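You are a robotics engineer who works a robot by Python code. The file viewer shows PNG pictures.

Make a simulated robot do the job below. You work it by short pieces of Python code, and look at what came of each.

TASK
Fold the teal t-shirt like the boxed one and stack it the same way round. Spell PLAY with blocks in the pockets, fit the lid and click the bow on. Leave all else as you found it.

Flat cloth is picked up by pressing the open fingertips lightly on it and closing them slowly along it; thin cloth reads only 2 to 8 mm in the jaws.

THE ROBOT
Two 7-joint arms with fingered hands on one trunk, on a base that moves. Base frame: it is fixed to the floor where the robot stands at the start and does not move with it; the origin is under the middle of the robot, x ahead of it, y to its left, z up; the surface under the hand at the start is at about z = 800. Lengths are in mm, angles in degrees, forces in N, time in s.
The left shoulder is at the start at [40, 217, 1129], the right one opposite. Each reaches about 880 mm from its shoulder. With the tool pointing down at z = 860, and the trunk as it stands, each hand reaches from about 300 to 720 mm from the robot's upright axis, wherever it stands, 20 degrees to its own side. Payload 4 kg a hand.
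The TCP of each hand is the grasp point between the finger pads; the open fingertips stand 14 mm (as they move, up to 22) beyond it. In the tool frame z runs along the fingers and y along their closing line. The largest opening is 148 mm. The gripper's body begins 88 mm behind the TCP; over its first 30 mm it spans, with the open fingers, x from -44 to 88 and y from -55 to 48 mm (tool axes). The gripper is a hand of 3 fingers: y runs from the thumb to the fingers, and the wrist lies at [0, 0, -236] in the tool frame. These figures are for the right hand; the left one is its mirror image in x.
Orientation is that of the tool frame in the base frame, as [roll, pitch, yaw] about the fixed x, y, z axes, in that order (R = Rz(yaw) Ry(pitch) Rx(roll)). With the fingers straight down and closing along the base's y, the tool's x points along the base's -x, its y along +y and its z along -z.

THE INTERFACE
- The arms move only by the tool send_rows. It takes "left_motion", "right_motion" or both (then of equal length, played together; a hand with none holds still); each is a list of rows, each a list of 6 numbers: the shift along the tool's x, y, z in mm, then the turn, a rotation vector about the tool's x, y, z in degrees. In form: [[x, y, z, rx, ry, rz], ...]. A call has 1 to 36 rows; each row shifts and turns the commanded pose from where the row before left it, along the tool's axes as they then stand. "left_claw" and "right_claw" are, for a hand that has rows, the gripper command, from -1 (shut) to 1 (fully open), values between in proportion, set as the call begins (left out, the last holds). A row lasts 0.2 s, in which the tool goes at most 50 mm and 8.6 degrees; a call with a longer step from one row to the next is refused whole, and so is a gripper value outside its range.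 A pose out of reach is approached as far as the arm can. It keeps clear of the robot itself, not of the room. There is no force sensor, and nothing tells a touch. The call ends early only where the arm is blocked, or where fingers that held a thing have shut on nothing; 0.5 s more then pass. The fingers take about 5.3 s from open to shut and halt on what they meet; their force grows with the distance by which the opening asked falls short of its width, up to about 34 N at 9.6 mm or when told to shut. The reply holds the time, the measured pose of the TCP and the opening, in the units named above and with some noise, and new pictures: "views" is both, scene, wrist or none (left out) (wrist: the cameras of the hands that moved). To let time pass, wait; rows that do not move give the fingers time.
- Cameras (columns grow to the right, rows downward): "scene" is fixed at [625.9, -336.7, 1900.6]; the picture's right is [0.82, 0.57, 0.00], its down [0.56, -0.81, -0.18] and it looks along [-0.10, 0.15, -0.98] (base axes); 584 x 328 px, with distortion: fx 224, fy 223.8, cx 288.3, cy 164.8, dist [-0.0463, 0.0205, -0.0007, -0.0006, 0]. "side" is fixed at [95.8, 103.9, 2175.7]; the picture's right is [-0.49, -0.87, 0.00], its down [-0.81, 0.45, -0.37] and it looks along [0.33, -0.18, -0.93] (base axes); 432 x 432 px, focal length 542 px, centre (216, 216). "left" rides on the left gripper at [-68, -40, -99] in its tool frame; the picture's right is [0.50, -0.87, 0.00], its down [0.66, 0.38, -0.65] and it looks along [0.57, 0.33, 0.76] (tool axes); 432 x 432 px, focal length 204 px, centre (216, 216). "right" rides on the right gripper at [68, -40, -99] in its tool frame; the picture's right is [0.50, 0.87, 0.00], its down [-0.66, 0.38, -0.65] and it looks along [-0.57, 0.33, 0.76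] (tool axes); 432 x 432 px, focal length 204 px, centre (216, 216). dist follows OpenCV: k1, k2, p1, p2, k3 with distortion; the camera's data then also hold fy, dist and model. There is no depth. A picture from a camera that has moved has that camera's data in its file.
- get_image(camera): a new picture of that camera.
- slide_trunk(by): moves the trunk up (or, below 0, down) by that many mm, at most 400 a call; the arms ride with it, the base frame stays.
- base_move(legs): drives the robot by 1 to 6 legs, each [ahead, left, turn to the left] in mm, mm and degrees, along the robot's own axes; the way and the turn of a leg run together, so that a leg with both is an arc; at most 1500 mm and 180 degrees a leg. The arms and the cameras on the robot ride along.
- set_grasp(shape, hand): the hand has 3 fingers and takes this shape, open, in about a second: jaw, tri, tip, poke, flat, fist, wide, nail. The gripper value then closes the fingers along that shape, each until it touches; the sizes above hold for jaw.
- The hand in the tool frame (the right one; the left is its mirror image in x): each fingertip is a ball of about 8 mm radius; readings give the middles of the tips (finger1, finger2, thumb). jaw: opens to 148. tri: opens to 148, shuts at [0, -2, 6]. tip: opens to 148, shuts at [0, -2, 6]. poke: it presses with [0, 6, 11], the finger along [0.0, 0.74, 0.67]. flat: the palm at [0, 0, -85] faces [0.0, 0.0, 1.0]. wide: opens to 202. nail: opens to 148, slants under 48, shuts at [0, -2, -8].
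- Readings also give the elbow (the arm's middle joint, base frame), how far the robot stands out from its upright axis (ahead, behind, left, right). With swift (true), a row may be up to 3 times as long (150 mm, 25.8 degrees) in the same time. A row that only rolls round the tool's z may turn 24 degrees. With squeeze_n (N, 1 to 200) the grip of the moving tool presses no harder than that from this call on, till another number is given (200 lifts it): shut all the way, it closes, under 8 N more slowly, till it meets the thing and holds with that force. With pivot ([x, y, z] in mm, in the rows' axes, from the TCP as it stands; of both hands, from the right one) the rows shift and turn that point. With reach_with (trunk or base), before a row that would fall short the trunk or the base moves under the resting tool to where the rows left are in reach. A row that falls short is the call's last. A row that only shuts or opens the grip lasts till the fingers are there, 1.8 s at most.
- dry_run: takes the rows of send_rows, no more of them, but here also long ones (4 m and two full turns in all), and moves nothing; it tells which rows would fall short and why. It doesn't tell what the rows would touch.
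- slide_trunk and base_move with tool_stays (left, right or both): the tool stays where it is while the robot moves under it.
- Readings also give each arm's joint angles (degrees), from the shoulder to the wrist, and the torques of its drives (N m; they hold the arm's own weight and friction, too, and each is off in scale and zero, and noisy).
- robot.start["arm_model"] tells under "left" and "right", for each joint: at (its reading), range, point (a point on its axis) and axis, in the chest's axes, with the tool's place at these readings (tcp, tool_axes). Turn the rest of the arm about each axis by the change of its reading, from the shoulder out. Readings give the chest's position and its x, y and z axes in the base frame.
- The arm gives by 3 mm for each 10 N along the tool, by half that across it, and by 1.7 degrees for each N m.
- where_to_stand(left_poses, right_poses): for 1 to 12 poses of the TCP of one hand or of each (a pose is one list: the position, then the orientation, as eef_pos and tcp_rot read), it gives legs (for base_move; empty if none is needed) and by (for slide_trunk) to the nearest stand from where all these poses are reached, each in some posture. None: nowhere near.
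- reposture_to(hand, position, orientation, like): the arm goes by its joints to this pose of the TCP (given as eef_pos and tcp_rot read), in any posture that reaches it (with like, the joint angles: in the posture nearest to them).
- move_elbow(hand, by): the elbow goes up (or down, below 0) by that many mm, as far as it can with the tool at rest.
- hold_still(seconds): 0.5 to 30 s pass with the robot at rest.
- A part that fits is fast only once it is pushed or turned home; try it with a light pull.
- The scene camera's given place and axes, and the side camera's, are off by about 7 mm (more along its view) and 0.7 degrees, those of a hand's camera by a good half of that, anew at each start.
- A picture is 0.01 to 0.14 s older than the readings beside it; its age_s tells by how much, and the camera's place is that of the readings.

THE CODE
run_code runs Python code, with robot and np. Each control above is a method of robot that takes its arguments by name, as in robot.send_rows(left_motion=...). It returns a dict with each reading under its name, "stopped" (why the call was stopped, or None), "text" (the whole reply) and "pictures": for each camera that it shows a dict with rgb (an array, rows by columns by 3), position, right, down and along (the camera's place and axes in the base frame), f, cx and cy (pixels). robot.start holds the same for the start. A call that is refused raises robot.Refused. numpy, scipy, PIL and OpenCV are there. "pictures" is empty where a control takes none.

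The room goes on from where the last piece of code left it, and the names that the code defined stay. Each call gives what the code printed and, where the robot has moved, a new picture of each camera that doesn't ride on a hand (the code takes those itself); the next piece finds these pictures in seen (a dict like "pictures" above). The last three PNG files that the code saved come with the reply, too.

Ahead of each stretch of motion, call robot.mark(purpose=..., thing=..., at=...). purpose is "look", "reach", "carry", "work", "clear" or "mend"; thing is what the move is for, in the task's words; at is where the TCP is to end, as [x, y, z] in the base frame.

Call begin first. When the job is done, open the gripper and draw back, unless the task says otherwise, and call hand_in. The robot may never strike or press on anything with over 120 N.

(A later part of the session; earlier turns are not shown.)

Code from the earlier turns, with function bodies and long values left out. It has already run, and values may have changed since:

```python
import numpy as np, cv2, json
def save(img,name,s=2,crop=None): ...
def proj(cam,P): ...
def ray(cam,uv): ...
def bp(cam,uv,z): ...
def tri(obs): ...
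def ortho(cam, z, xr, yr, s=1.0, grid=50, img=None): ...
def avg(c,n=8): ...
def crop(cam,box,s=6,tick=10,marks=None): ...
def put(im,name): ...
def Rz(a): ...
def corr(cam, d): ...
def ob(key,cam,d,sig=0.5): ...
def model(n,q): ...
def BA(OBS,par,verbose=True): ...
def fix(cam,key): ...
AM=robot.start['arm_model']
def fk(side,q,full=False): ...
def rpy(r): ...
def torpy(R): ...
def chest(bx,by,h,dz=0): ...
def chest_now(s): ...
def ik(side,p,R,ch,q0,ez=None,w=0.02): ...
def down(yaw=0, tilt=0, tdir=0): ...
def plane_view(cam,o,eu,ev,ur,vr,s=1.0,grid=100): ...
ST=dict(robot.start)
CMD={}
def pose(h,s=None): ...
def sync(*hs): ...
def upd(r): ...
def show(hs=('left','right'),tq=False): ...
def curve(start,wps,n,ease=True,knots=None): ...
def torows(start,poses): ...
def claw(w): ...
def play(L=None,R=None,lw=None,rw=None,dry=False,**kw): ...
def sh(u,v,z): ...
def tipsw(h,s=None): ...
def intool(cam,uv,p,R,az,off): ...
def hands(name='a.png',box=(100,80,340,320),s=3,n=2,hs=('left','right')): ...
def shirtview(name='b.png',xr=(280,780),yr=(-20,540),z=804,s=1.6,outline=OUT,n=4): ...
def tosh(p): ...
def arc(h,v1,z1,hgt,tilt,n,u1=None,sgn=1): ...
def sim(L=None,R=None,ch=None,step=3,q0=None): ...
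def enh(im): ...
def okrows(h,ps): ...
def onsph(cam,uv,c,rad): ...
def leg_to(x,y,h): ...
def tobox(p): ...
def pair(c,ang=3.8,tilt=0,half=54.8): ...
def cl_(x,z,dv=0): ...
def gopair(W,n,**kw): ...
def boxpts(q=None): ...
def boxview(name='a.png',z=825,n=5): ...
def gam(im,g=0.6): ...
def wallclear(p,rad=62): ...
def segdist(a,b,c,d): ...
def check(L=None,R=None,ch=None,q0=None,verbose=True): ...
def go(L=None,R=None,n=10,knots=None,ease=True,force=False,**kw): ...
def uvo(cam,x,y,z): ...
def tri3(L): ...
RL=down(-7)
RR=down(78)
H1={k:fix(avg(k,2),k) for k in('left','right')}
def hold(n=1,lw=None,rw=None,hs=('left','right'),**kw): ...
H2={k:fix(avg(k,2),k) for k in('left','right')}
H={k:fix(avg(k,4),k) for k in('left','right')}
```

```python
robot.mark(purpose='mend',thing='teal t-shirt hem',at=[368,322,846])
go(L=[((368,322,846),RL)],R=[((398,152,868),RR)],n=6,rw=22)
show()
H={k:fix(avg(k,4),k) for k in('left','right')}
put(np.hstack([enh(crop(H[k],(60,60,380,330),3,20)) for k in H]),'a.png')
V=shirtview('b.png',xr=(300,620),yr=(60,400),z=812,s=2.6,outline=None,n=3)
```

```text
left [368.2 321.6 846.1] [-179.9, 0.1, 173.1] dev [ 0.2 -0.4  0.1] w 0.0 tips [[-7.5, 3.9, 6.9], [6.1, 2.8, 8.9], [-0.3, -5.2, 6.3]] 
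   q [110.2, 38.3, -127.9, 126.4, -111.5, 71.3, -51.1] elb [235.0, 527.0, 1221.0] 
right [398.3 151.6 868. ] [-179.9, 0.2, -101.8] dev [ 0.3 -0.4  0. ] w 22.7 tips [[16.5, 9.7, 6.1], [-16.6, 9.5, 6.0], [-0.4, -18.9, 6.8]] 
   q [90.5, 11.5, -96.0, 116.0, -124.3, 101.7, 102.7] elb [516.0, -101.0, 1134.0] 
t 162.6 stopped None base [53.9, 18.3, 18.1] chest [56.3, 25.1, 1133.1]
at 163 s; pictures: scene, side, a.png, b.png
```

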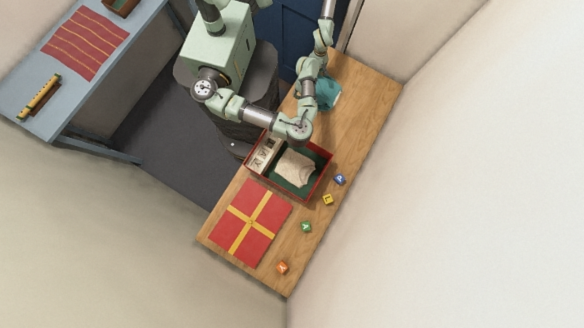

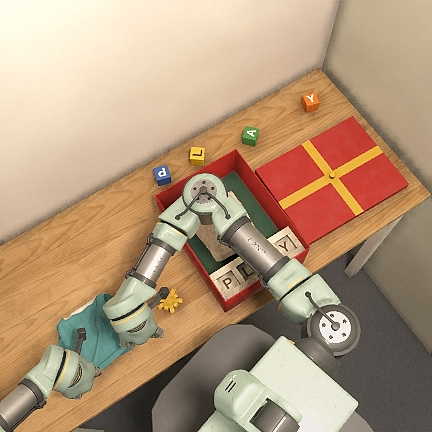

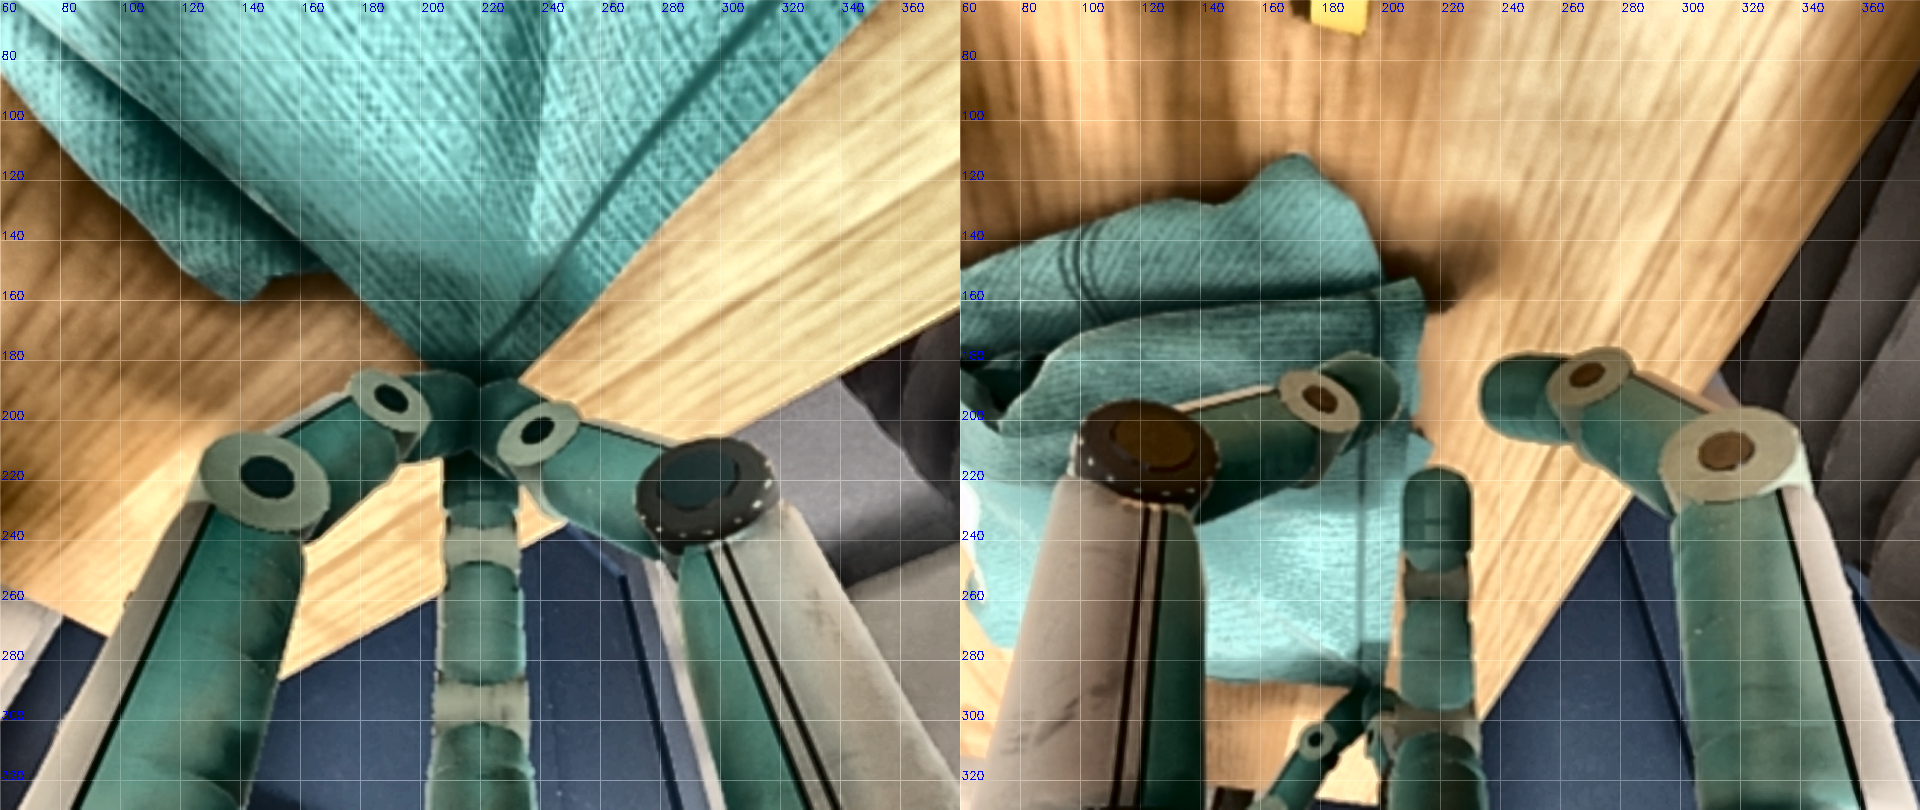

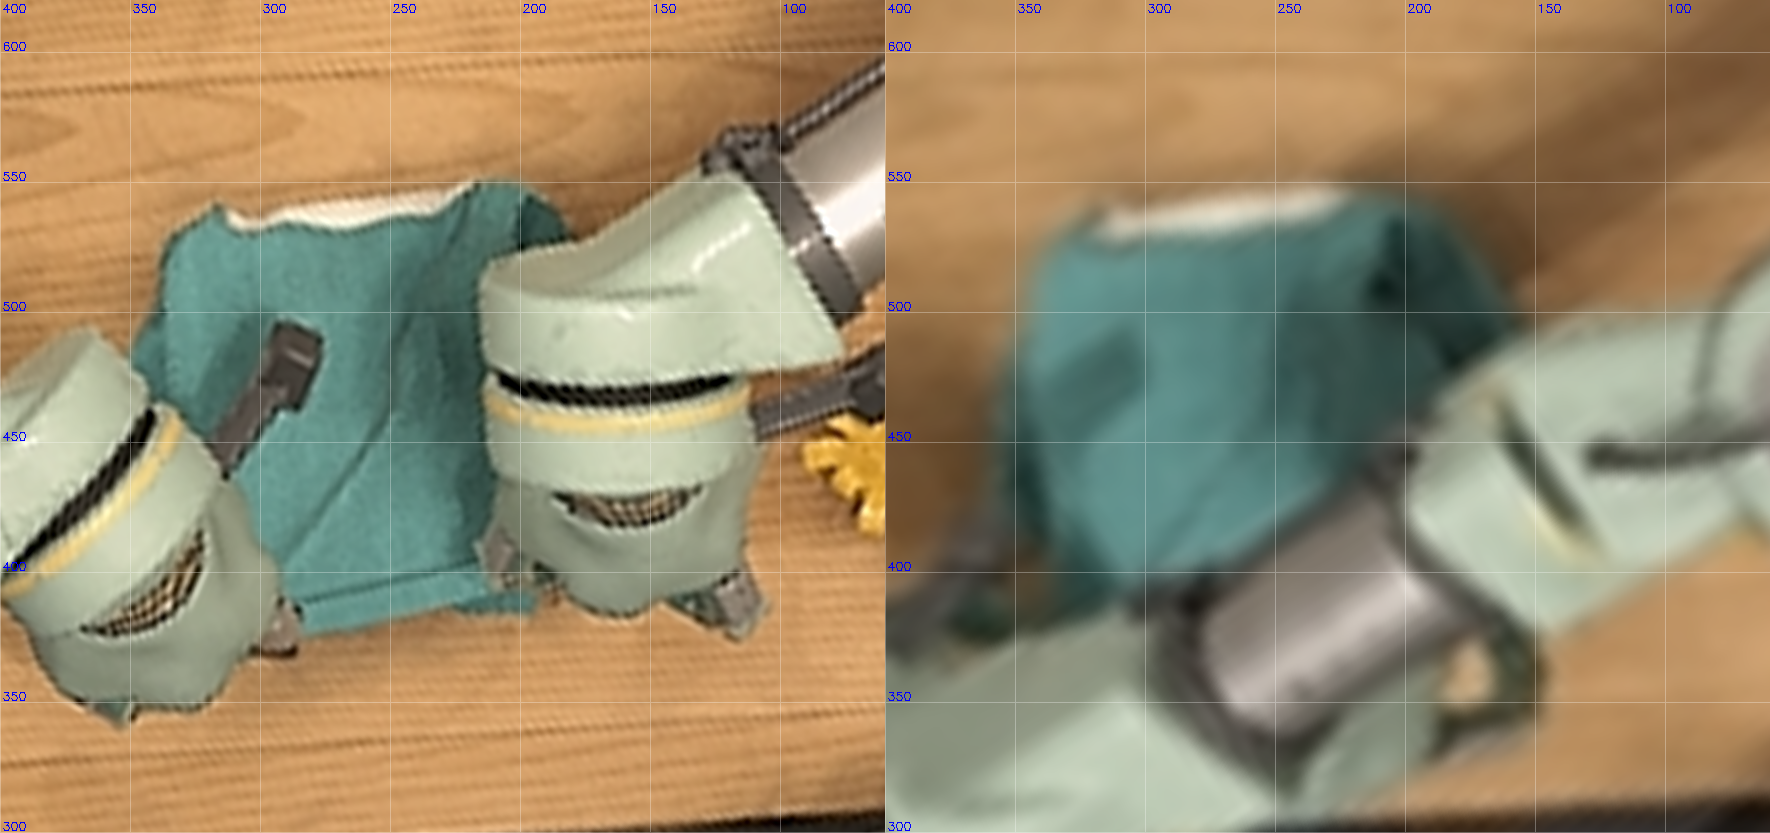

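```python
H={k:fix(avg(k,8),k) for k in('left','right')}
put(enh(crop(H['right'],(140,95,270,235),7,10)),'a.png')
put(enh(crop(H['left'],(216,0,432,200),5,10,marks=np.array([[401,141,830.]]))),'b.png')
for z in (820,825,830,835): print(z,bp(H['right'],(212,153),z))
for z in (805,812,820): print('sleeve edge',z,bp(H['right'],(198,150),z),bp(H['right'],(192,128),z))
print(proj(H['left'],np.array([[401,141,830.]])))
```

```text
820 [408.66839162 136.08453126 820.        ]
825 [409.23354385 133.9586369  825.        ]
830 [409.79869607 131.83274255 830.        ]
835 [410.36384829 129.7068482  835.        ]
sleeve edge 805 [418.87953539 143.71765558 805.        ] [427.96692364 128.07004281 805.        ]
sleeve edge 812 [419.16517988 140.68809593 812.        ] [427.86670667 125.70489967 812.        ]
sleeve edge 820 [419.49163074 137.22574205 820.        ] [427.752173   123.00187894 820.        ]
[[ 725.7538733  -251.87304069]]
at 163 s; pictures: a.png, b.png
```

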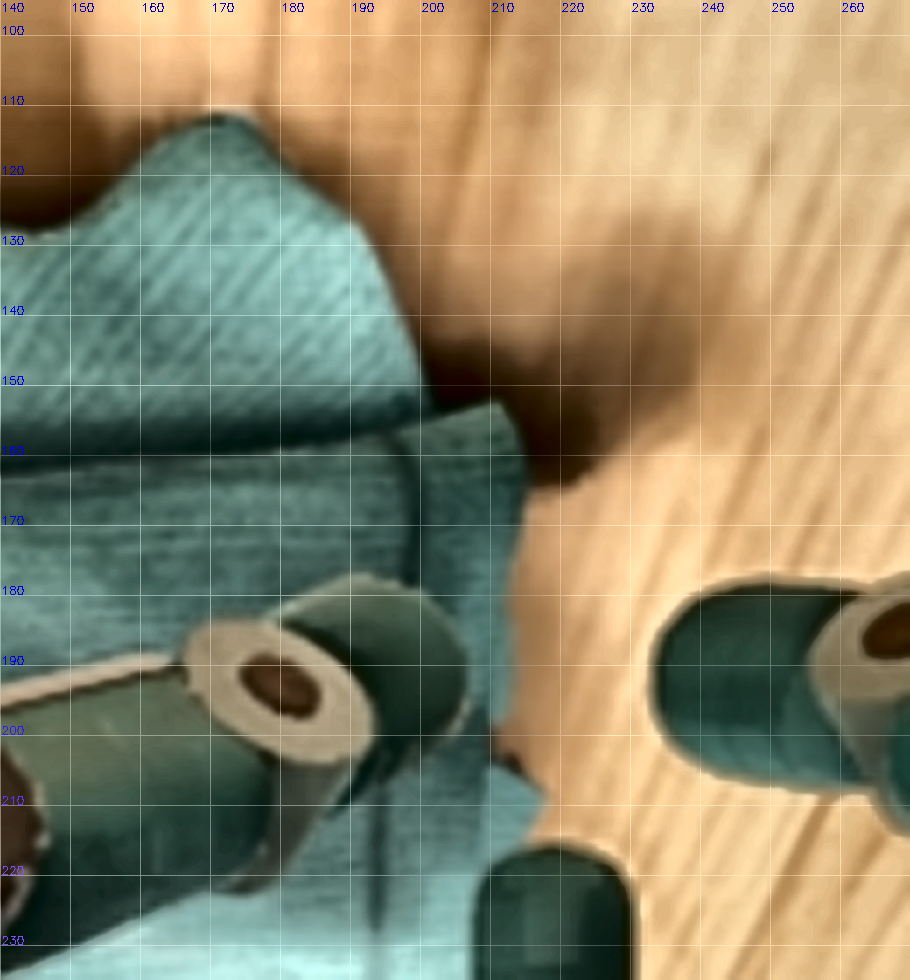

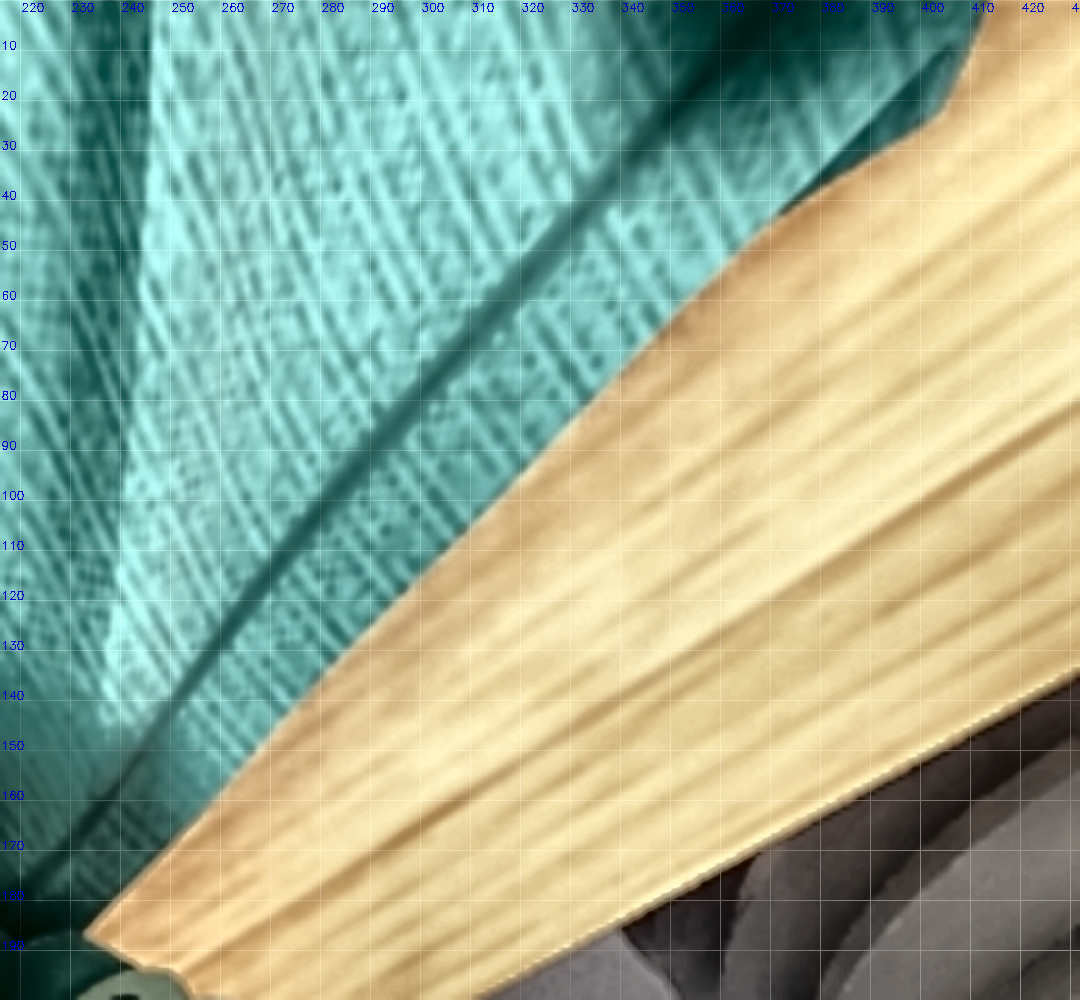

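```python
RS=down(135,48,228)
print('axis',RS[:,2])
pre=np.array([414,141,826.])-32*RS[:,2]
print(pre)
go(R=[((392,135,866),down(105,22,228)),(pre,RS)],n=9,dry=True)
```

```text
axis [ 0.49726095  0.55226423 -0.66913061]
[398.08764967 123.32754459 847.4121794 ]
check: wall 259 arm-arm 178 err 65.3 elbow z 1138 joint margin 0 {'left': ([110, 38, -128, 126, -112, 71, -51], [234, 530, 1220]), 'right': ([115, -3, -132, 142, -164, 81, 114], [466, -26, 1269])}
DRY right hand would fall short: row 8, 9, 10, 11, 12 (row 8: joint 4, 5 at its end (1 is at the shoulder); short by 2.0 mm and 4.0 degrees; the last pose is in reach with the trunk moved by 50.0 mm; with reach_with the robot looks for a place from which the rows are in reach)
right fingertips at the last pose, as now bent (base frame): [[408.0, 112.0, 836.0], [384.0, 134.0, 837.0], [410.0, 136.0, 857.0]]
at 163 s; pictures: scene, side
```

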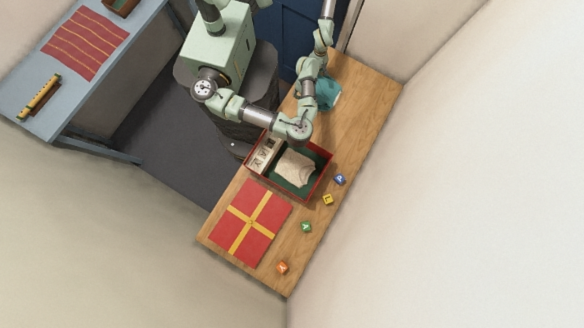

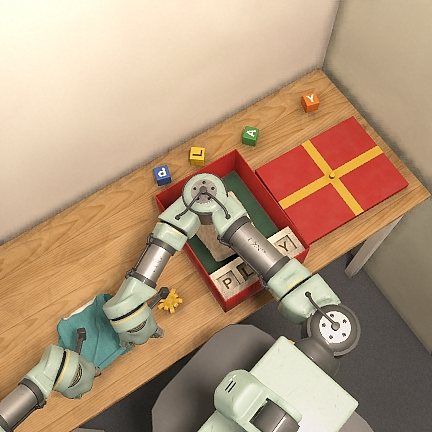

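```python
for tl,az in [(35,228),(35,210),(40,205),(45,200),(40,215)]:
    RS=down(az-90,tl,az); c0=np.array([414,141,826.]); pre=c0-30*RS[:,2]
    b=curve(CMD['right'],[(pre,RS),(c0,RS)],14)
    print(tl,az); check(None,b)
print(AM['right']['range'])
```

```text
35 228
check: wall 260 arm-arm 180 err 19.3 elbow z 1141 joint margin 0 {'left': ([110, 38, -128, 126, -112, 71, -51], [234, 530, 1220]), 'right': ([104, 8, -130, 136, -164, 76, 96], [505, -84, 1205])}
35 210
check: wall 261 arm-arm 179 err 2.4 elbow z 1141 joint margin 0 {'left': ([110, 38, -128, 126, -112, 71, -51], [234, 530, 1220]), 'right': ([115, -14, -142, 137, -164, 76, 136], [436, 32, 1259])}
40 205
check: wall 261 arm-arm 179 err 4.0 elbow z 1142 joint margin 0 {'left': ([110, 38, -128, 126, -112, 71, -51], [234, 530, 1220]), 'right': ([117, -23, -145, 136, -164, 81, 148], [397, 76, 1261])}
45 200
check: wall 262 arm-arm 178 err 5.6 elbow z 1143 joint margin 0 {'left': ([110, 38, -128, 126, -112, 71, -51], [234, 530, 1220]), 'right': ([112, -23, -142, 135, -164, 94, 143], [406, 80, 1234])}
40 215
check: wall 261 arm-arm 180 err 23.0 elbow z 1142 joint margin 0 {'left': ([110, 38, -128, 126, -112, 71, -51], [234, 530, 1220]), 'right': ([117, -18, -143, 136, -164, 76, 137], [417, 51, 1268])}
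[[-66.0, 170.0], [-23.0, 147.0], [-147.0, 147.0], [2.0, 144.0], [-164.0, 164.0], [-164.0, 164.0], [-172.0, 172.0]]
at 163 s; pictures: none, as the robot has not moved
```

```python
Hprev=H['right']
RS=down(125,27,215); c0=np.array([412,137,826.]); pre=c0-30*RS[:,2]
b=curve(CMD['right'],[(pre,RS),(c0,RS)],12); c=check(None,b)
if c['err']<1 and c['lim']>1:
    robot.mark(purpose='mend',thing='teal t-shirt hem',at=pre.tolist())
    go(R=[(pre,RS)],n=8,rw=34)
    show(('right',))
    Hr=fix(avg('right',6),'right')
    put(enh(crop(Hr,(120,80,320,280),5,10)),'a.png')
    V=shirtview('b.png',xr=(340,520),yr=(60,240),z=825,s=5,outline=None,n=4)
```

```text
check: wall 261 arm-arm 181 err 0.0 elbow z 1142 joint margin 4 {'left': ([110, 38, -128, 126, -112, 71, -51], [234, 530, 1220]), 'right': ([95, 10, -119, 135, -160, 93, 90], [514, -92, 1154])}
right [400.6 128.8 853.3] [-153.2, 0.0, -55.0] dev [-0.2 -0.4  0.6] w 34.4 tips [[21.9, 11.7, 6.4], [-21.2, 13.3, 6.5], [-0.1, -25.1, 5.6]] 
   q [99.0, 9.4, -115.9, 139.6, -157.3, 96.1, 91.7] elb [511.0, -92.0, 1178.0] 
t 165.0 stopped None base [53.9, 18.3, 18.1] chest [56.3, 24.7, 1133.1]
at 165 s; pictures: scene, side, a.png, b.png
```

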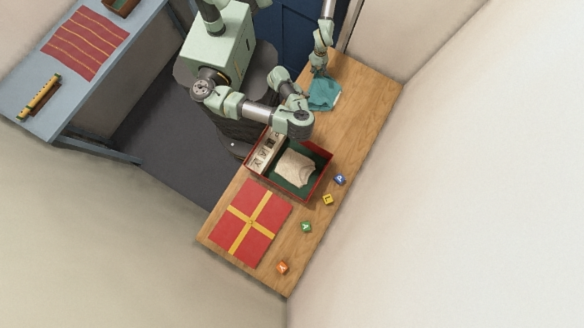

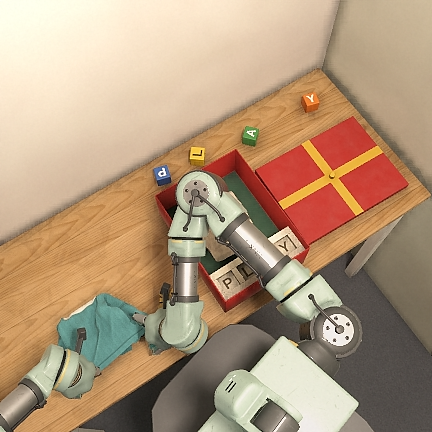

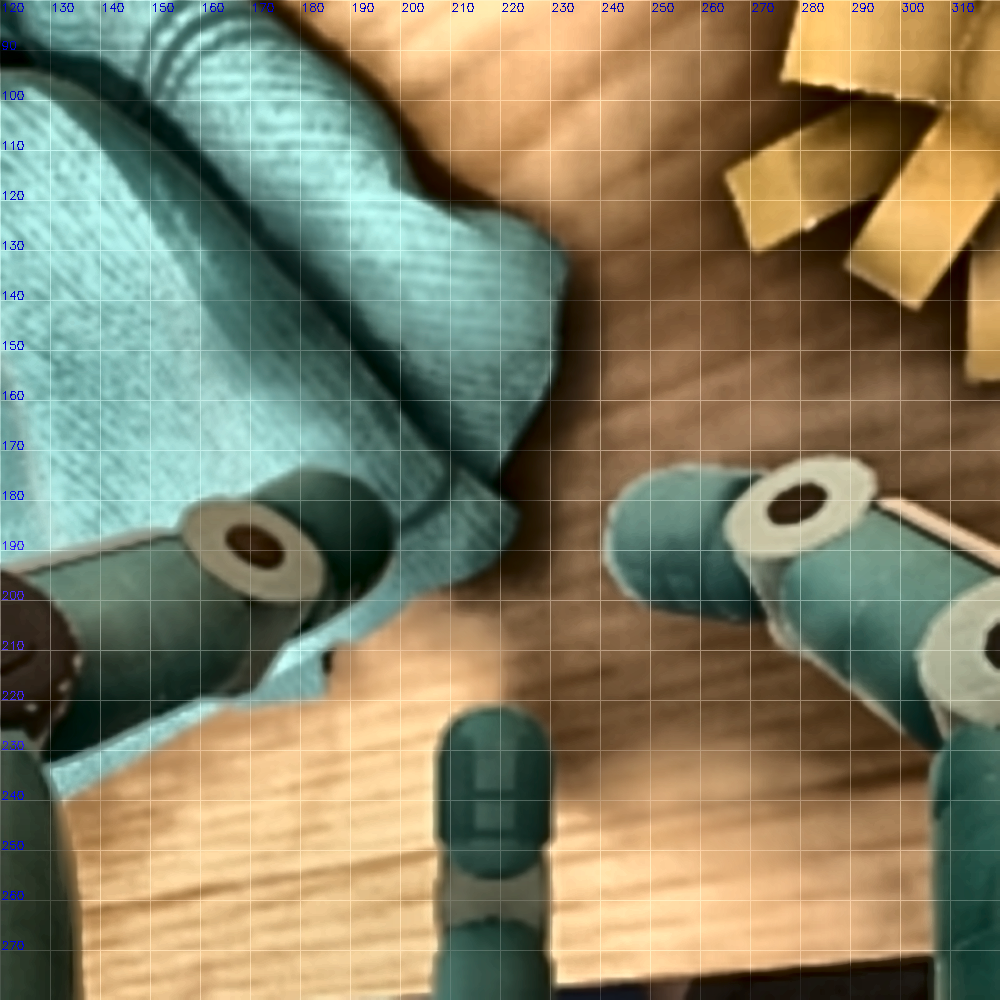

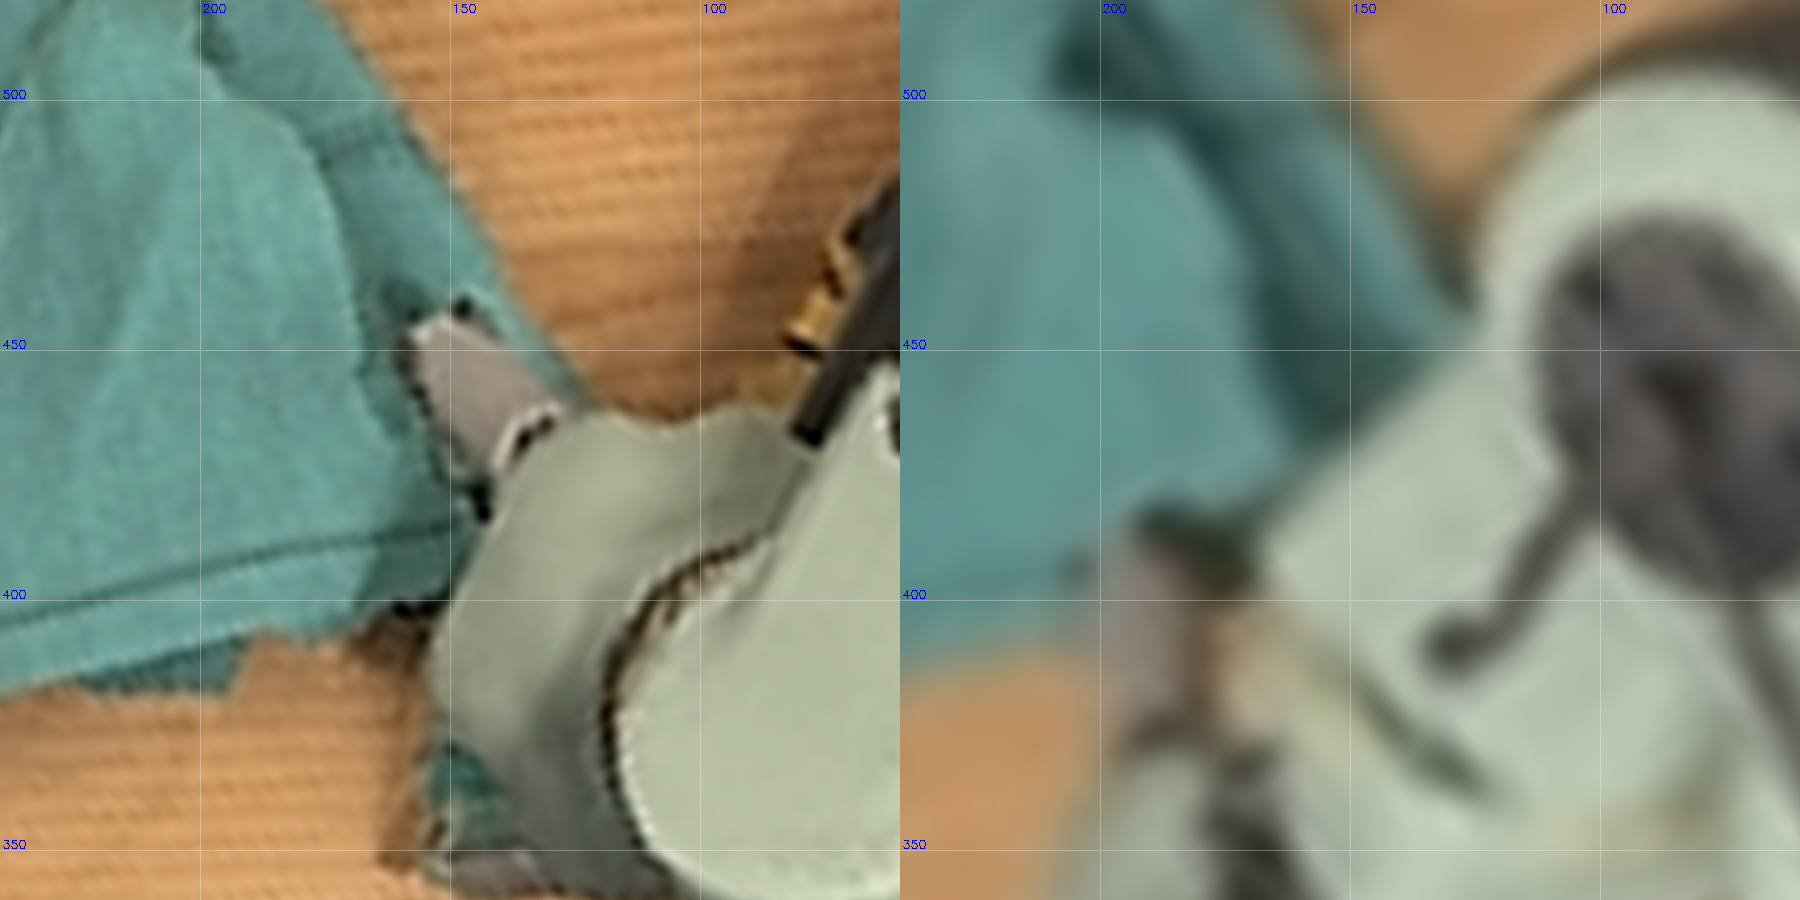

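```python
print(Hprev['position'],Hr['position'])
print('corner',tri([(Hprev,(211.5,152.5)),(Hr,(223.5,183))]))
print('stitch end',tri([(Hprev,(195.5,156.5)),(Hr,(211,173))]))
print('bulge tip',tri([(Hprev,(172,111)),(Hr,(233,131))]))
print('bulge 2',tri([(Hprev,(191,126)),(Hr,(230,156))]))
print('neck',tri([(Hprev,(218,209)),(Hr,(185,219))]))
print(tipsw('right'))
for z in (805,812,820): print(z,bp(Hr,(220,174),z),bp(Hr,(210,197),z),bp(Hr,(200,202),z))
```

```text
[425.60672302  72.36877166 969.85636399] [434.6031441   65.61650184 963.94734968]
corner (array([406.29929887, 146.92401334, 793.84197081]), [0.0, 0.0])
stitch end (array([419.28516253, 151.16042232, 802.39875138]), [0.0, 0.0])
bulge tip (array([444.97702781, 121.46188124, 801.51412452]), [0.7, 0.7])
bulge 2 (array([428.62265332, 119.72068252, 826.64761342]), [0.0, 0.0])
neck (array([377.34011444, 212.46840631, 786.05876259]), [0.4, 0.4])
[[406.97046949 106.52568726 842.31218354]
 [381.11639721 141.03785574 841.50152089]
 [420.9631348  143.18049795 859.61854569]]
805 [416.39689819 141.93126167 805.        ] [399.16008468 159.21645479 805.        ] [396.85445247 171.49538314 805.        ]
812 [417.19869653 138.57037947 812.        ] [400.72098782 155.09433717 812.        ] [398.51689504 166.83250471 812.        ]
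820 [418.11503749 134.72937124 820.        ] [402.50487711 150.38334561 820.        ] [400.41682942 161.50350078 820.        ]
at 165 s; pictures: none, as the robot has not moved
```

```python
robot.mark(purpose='mend',thing='teal t-shirt hem',at=[408,314,925])
go(L=[((382,319,888),RL),((408,314,925),RL)],R=[((378,170,876),RS),((366,196,878),RS)],n=8,rw=38)
show()
H={k:fix(avg(k,5),k) for k in('left','right')}
put(np.hstack([enh(crop(H[k],(40,20,400,330),3,20)) for k in H]),'a.png')
V=shirtview('b.png',xr=(300,620),yr=(60,400),z=840,s=2.8,outline=None,n=4)
```

```text
left [407.3 313.3 925.5] [-179.9, 0.1, 173.1] dev [-0.7 -0.7  0.5] w 0.0 tips [[-7.5, 3.9, 6.9], [6.1, 2.8, 8.9], [-0.3, -5.2, 6.3]] 
   q [118.1, 35.3, -122.2, 118.7, -98.6, 78.7, -62.9] elb [235.0, 509.0, 1267.0] 
right [365.6 195.7 878.1] [-153.2, -0.1, -55.1] dev [-0.4 -0.3  0.1] w 38.1 tips [[23.7, 12.9, 5.0], [-22.4, 13.4, 6.6], [0.3, -27.1, 6.7]] 
   q [100.2, -2.2, -107.9, 131.5, -149.4, 99.7, 91.0] elb [486.0, -21.0, 1189.0] 
t 167.3 stopped None base [53.9, 18.3, 18.1] chest [56.1, 25.2, 1133.1]
at 167 s; pictures: scene, side, b.png
```

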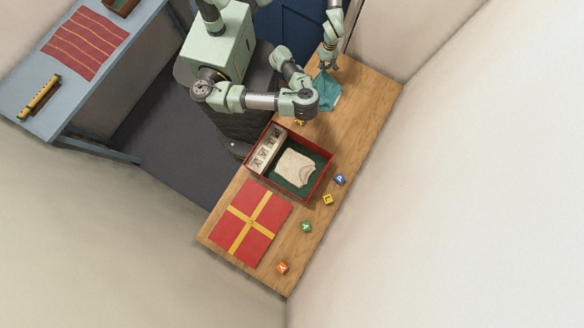

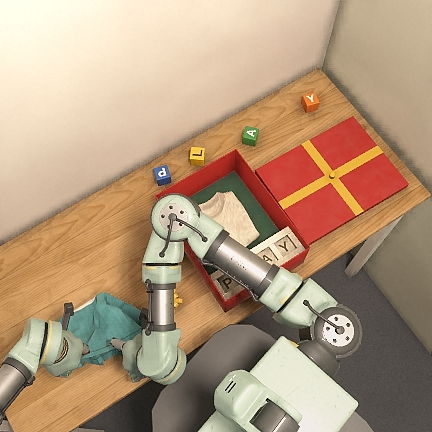

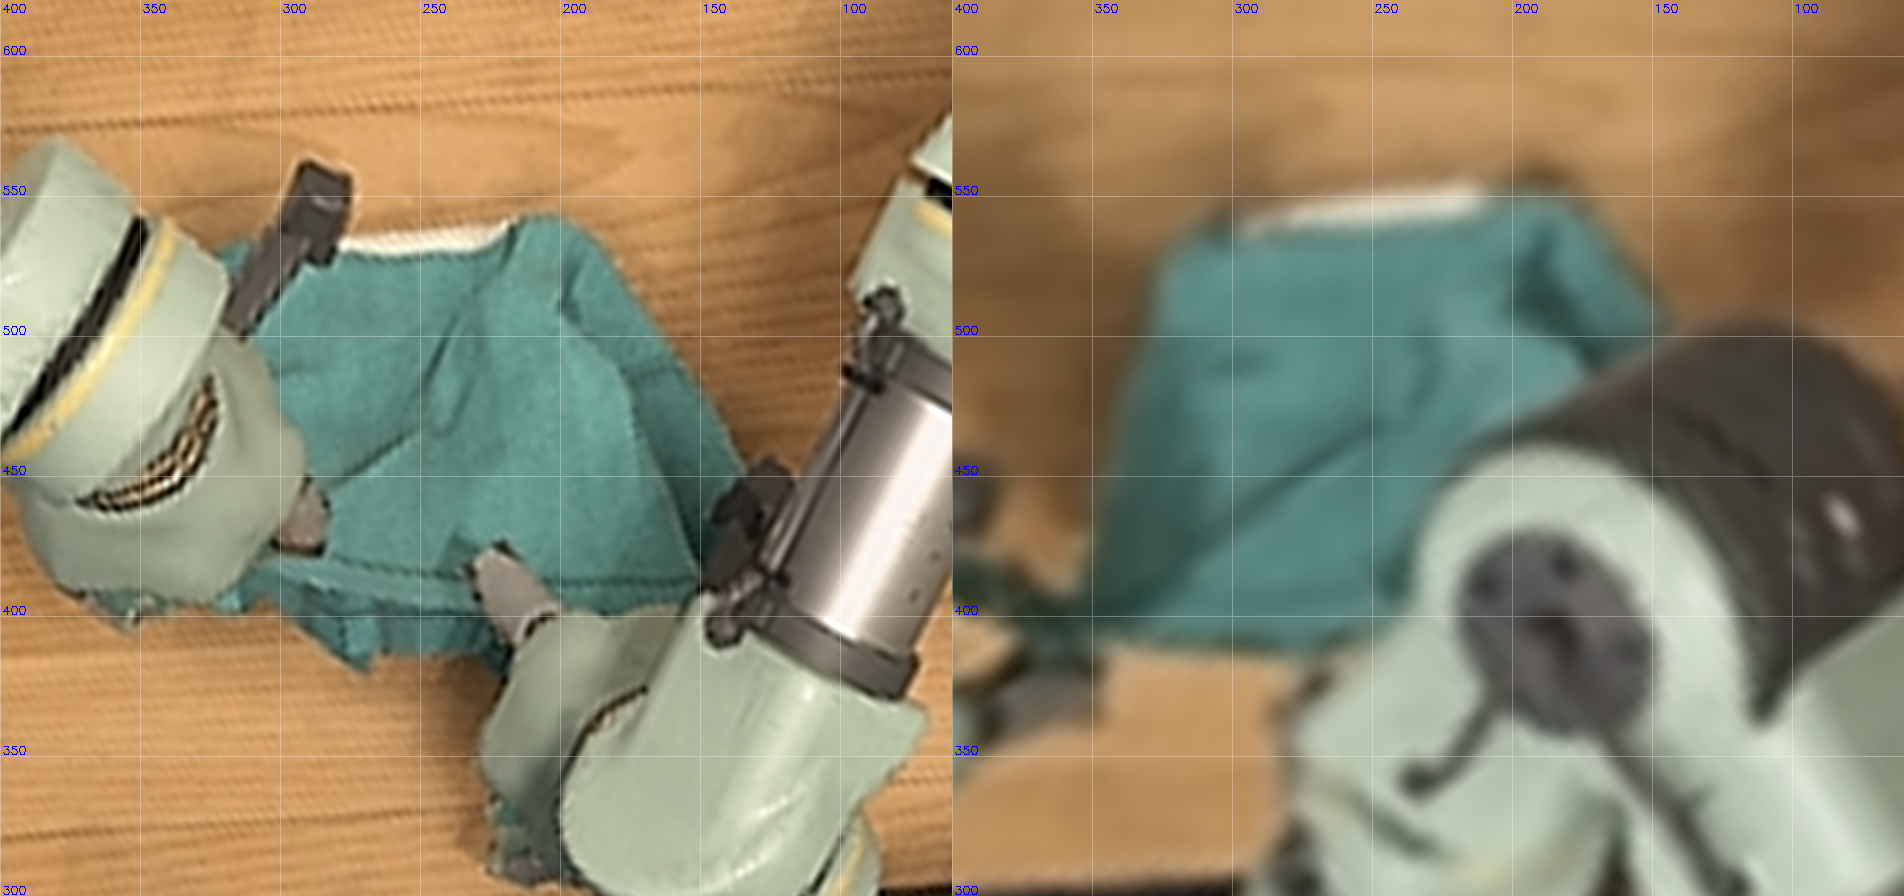

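```python
put(enh(crop(H['right'],(40,20,340,320),3,20)),'c.png')
put(enh(crop(H['left'],(132,0,432,260),3,20)),'d.png')
```

```text
at 167 s; pictures: c.png, d.png
```

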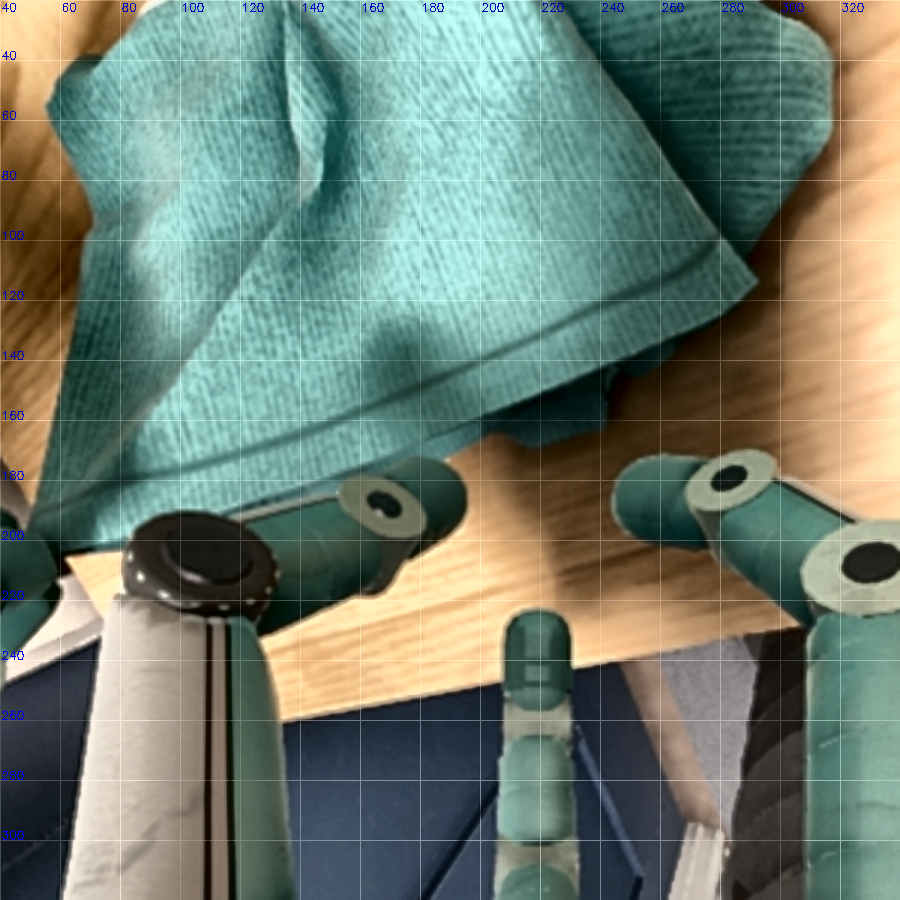

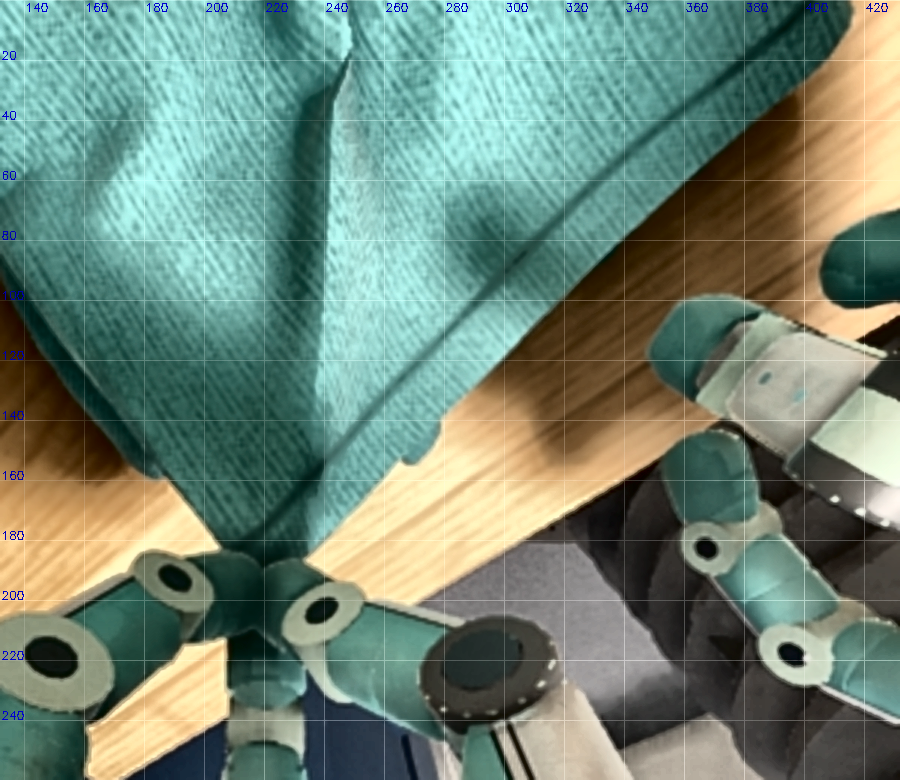

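```python
A,B=H['right'],H['left']
print('shadow tip',tri([(A,(170,126)),(B,(290,62))]))
print('shadow x stitch',tri([(A,(178,150.5)),(B,(303,87))]))
print('pleat',tri([(A,(140,87)),(B,(248,20))]))
# hem edge by right-cam rays against the left-cam curve and side-cam curve
Lc=np.array([(236,184),(280,139),(320,97),(360,60),(400,29),(415,8)],float)
from scipy.interpolate import interp1d
fL=interp1d(Lc[:,0],Lc[:,1],fill_value='extrapolate')
for uv in [(292,114),(280,125),(243,142),(220,151),(200,158),(180,164),(150,175)]:
    zs=np.arange(800,930,1.); P=np.array([bp(A,uv,z) for z in zs]); q=proj(B,P); e=q[:,1]-fL(q[:,0]); i=np.argmin(abs(e))
    # side ortho at 840
    o=np.array(V['side']['position']); Ps=o+(P-o)*((840-o[2])/(P[:,2]-o[2]))[:,None]; e2=Ps[:,0]-np.interp(Ps[:,1],[140,170,200,240,275],[402,401,401,403,410]); j=np.argmin(abs(e2))
    print(uv,np.round(P[i]),round(float(np.gradient(e)[i]),2),'| side',np.round(P[j]))
print(tipsw('right'))
```

```text
shadow tip (array([431.03154689, 231.39649615, 839.60521596]), [0.1, 0.1])
shadow x stitch (array([411.58495947, 230.5176228 , 843.13745558]), [0.3, 0.3])
pleat (array([467.13265254, 244.54592733, 838.361879  ]), [1.2, 1.2])
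(292, 114) [405. 145. 823.] 1.48 | side [405. 145. 825.]
(280, 125) [401. 154. 826.] 1.47 | side [401. 152. 841.]
(243, 142) [400. 181. 832.] 0.69 | side [400. 176. 846.]
(220, 151) [399. 199. 837.] 0.88 | side [399. 194. 847.]
(200, 158) [400. 213. 844.] 0.92 | side [400. 211. 848.]
(180, 164) [401. 227. 853.] 1.18 | side [401. 231. 847.]
(150, 175) [401. 248. 866.] 1.32 | side [401. 253. 861.]
[[371.57551999 170.94966282 867.86213057]
 [345.42691956 208.91364344 866.12809737]
 [388.08170969 211.03094834 884.33897047]]
at 167 s; pictures: none, as the robot has not moved
```

```python
RS=down(95,27,215)
robot.mark(purpose='mend',thing='teal t-shirt hem',at=[409,180,834])
go(R=[((366,184,850),RS),((380,180,835),RS),((409,180,834),RS)],n=9)
show(('right',)); print(tipsw('right'))
H={k:fix(avg(k,3),k) for k in('left','right')}
put(np.hstack([enh(crop(H['right'],(100,80,340,300),4,20)),enh(crop(H['left'],(212,0,432,220),4,20))]),'a.png')
```

```text
right [408.6 178.9 833.5] [-156.3, 12.9, -82.2] dev [-0.4 -1.1 -0.5] w 38.1 tips [[23.7, 12.9, 5.0], [-22.4, 13.4, 6.6], [0.3, -27.1, 6.7]] 
   q [92.9, 5.5, -111.6, 129.0, -157.4, 98.1, 113.7] elb [507.0, -66.0, 1139.0] 
t 169.7 stopped None base [53.9, 18.3, 18.1] chest [56.5, 24.9, 1130.5]
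[[401.7278457  156.84109781 818.69195051]
 [395.76235659 201.75547638 827.35979553]
 [436.03684529 181.29111223 838.070788  ]]
at 170 s; pictures: scene, side, a.png
```

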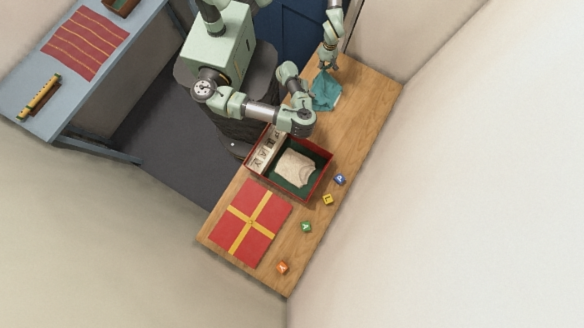

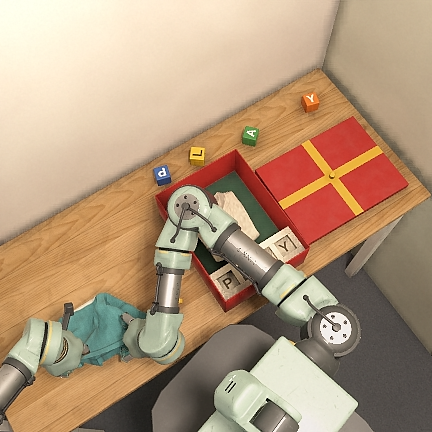

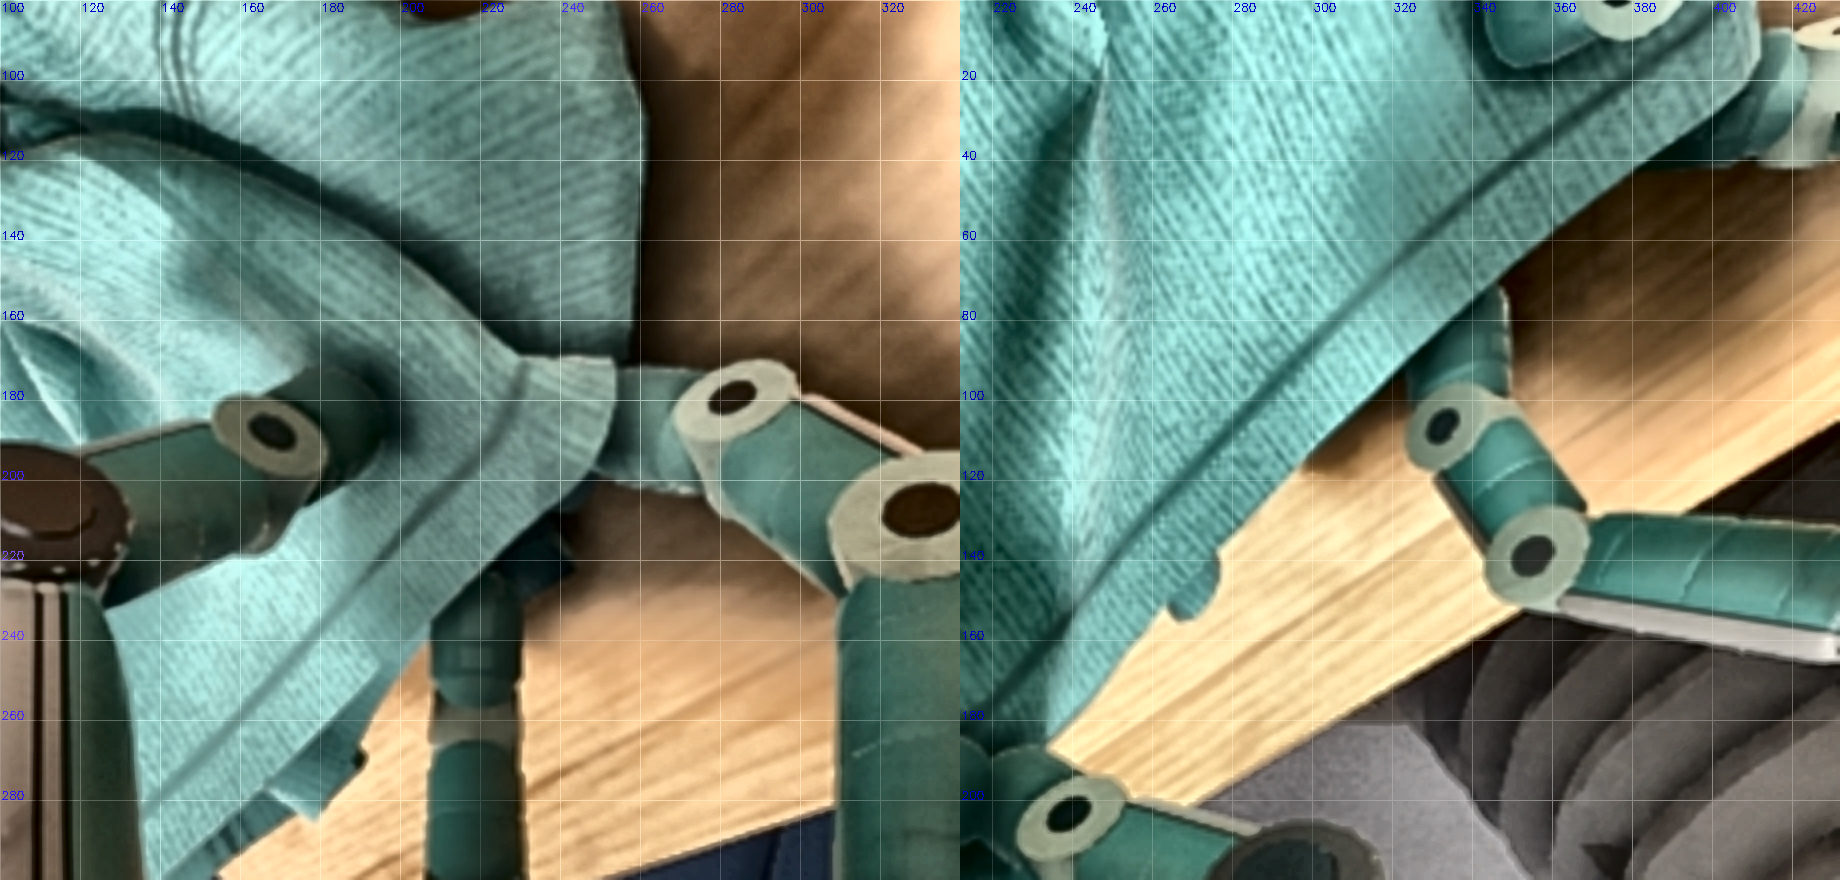

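```python
robot.mark(purpose='mend',thing='teal t-shirt hem',at=[425,178,925])
hold(1,rw=0,hs=('right',),squeeze_n=14)
print(ST['right_grip_width'],ST['right_fingertips'])
if ST['right_grip_width']>3: hold(1,hs=('right',))
go(R=[((412,178,880),down(92,20,215)),((425,174,922),down(90,10,215))],L=[((415,316,930),RL)],n=7)
show()
H={k:fix(avg(k,3),k) for k in('left','right')}
put(np.hstack([enh(crop(H[k],(0,0,432,330),2,20)) for k in H]),'a.png')
V=shirtview('b.png',xr=(300,620),yr=(60,400),z=812,s=2.8,outline=None,n=4)
```

```text
0.0 [[6.3, 5.9, 7.9], [-7.9, 4.8, 7.0], [0.2, -8.0, 7.3]]
left [414.4 315.7 930.2] [-179.9, 0.1, 173.1] dev [-0.6 -0.3  0.2] w 0.0 tips [[-7.5, 3.9, 6.9], [6.1, 2.8, 8.9], [-0.3, -5.2, 6.3]] 
   q [119.3, 34.8, -122.9, 117.0, -96.7, 78.6, -65.0] elb [235.0, 506.0, 1271.0] 
right [424.8 173.6 922.3] [-171.6, 5.9, -89.6] dev [-0.2 -0.4  0.3] w 0.0 tips [[6.3, 5.9, 7.9], [-7.9, 4.8, 7.0], [0.2, -8.0, 7.3]] 
   q [99.7, 11.2, -95.6, 117.3, -124.0, 98.7, 94.3] elb [511.0, -101.0, 1190.0] 
t 174.9 stopped None base [53.9, 18.3, 18.1] chest [56.6, 24.9, 1130.6]
at 176 s; pictures: scene, side, a.png, b.png
```

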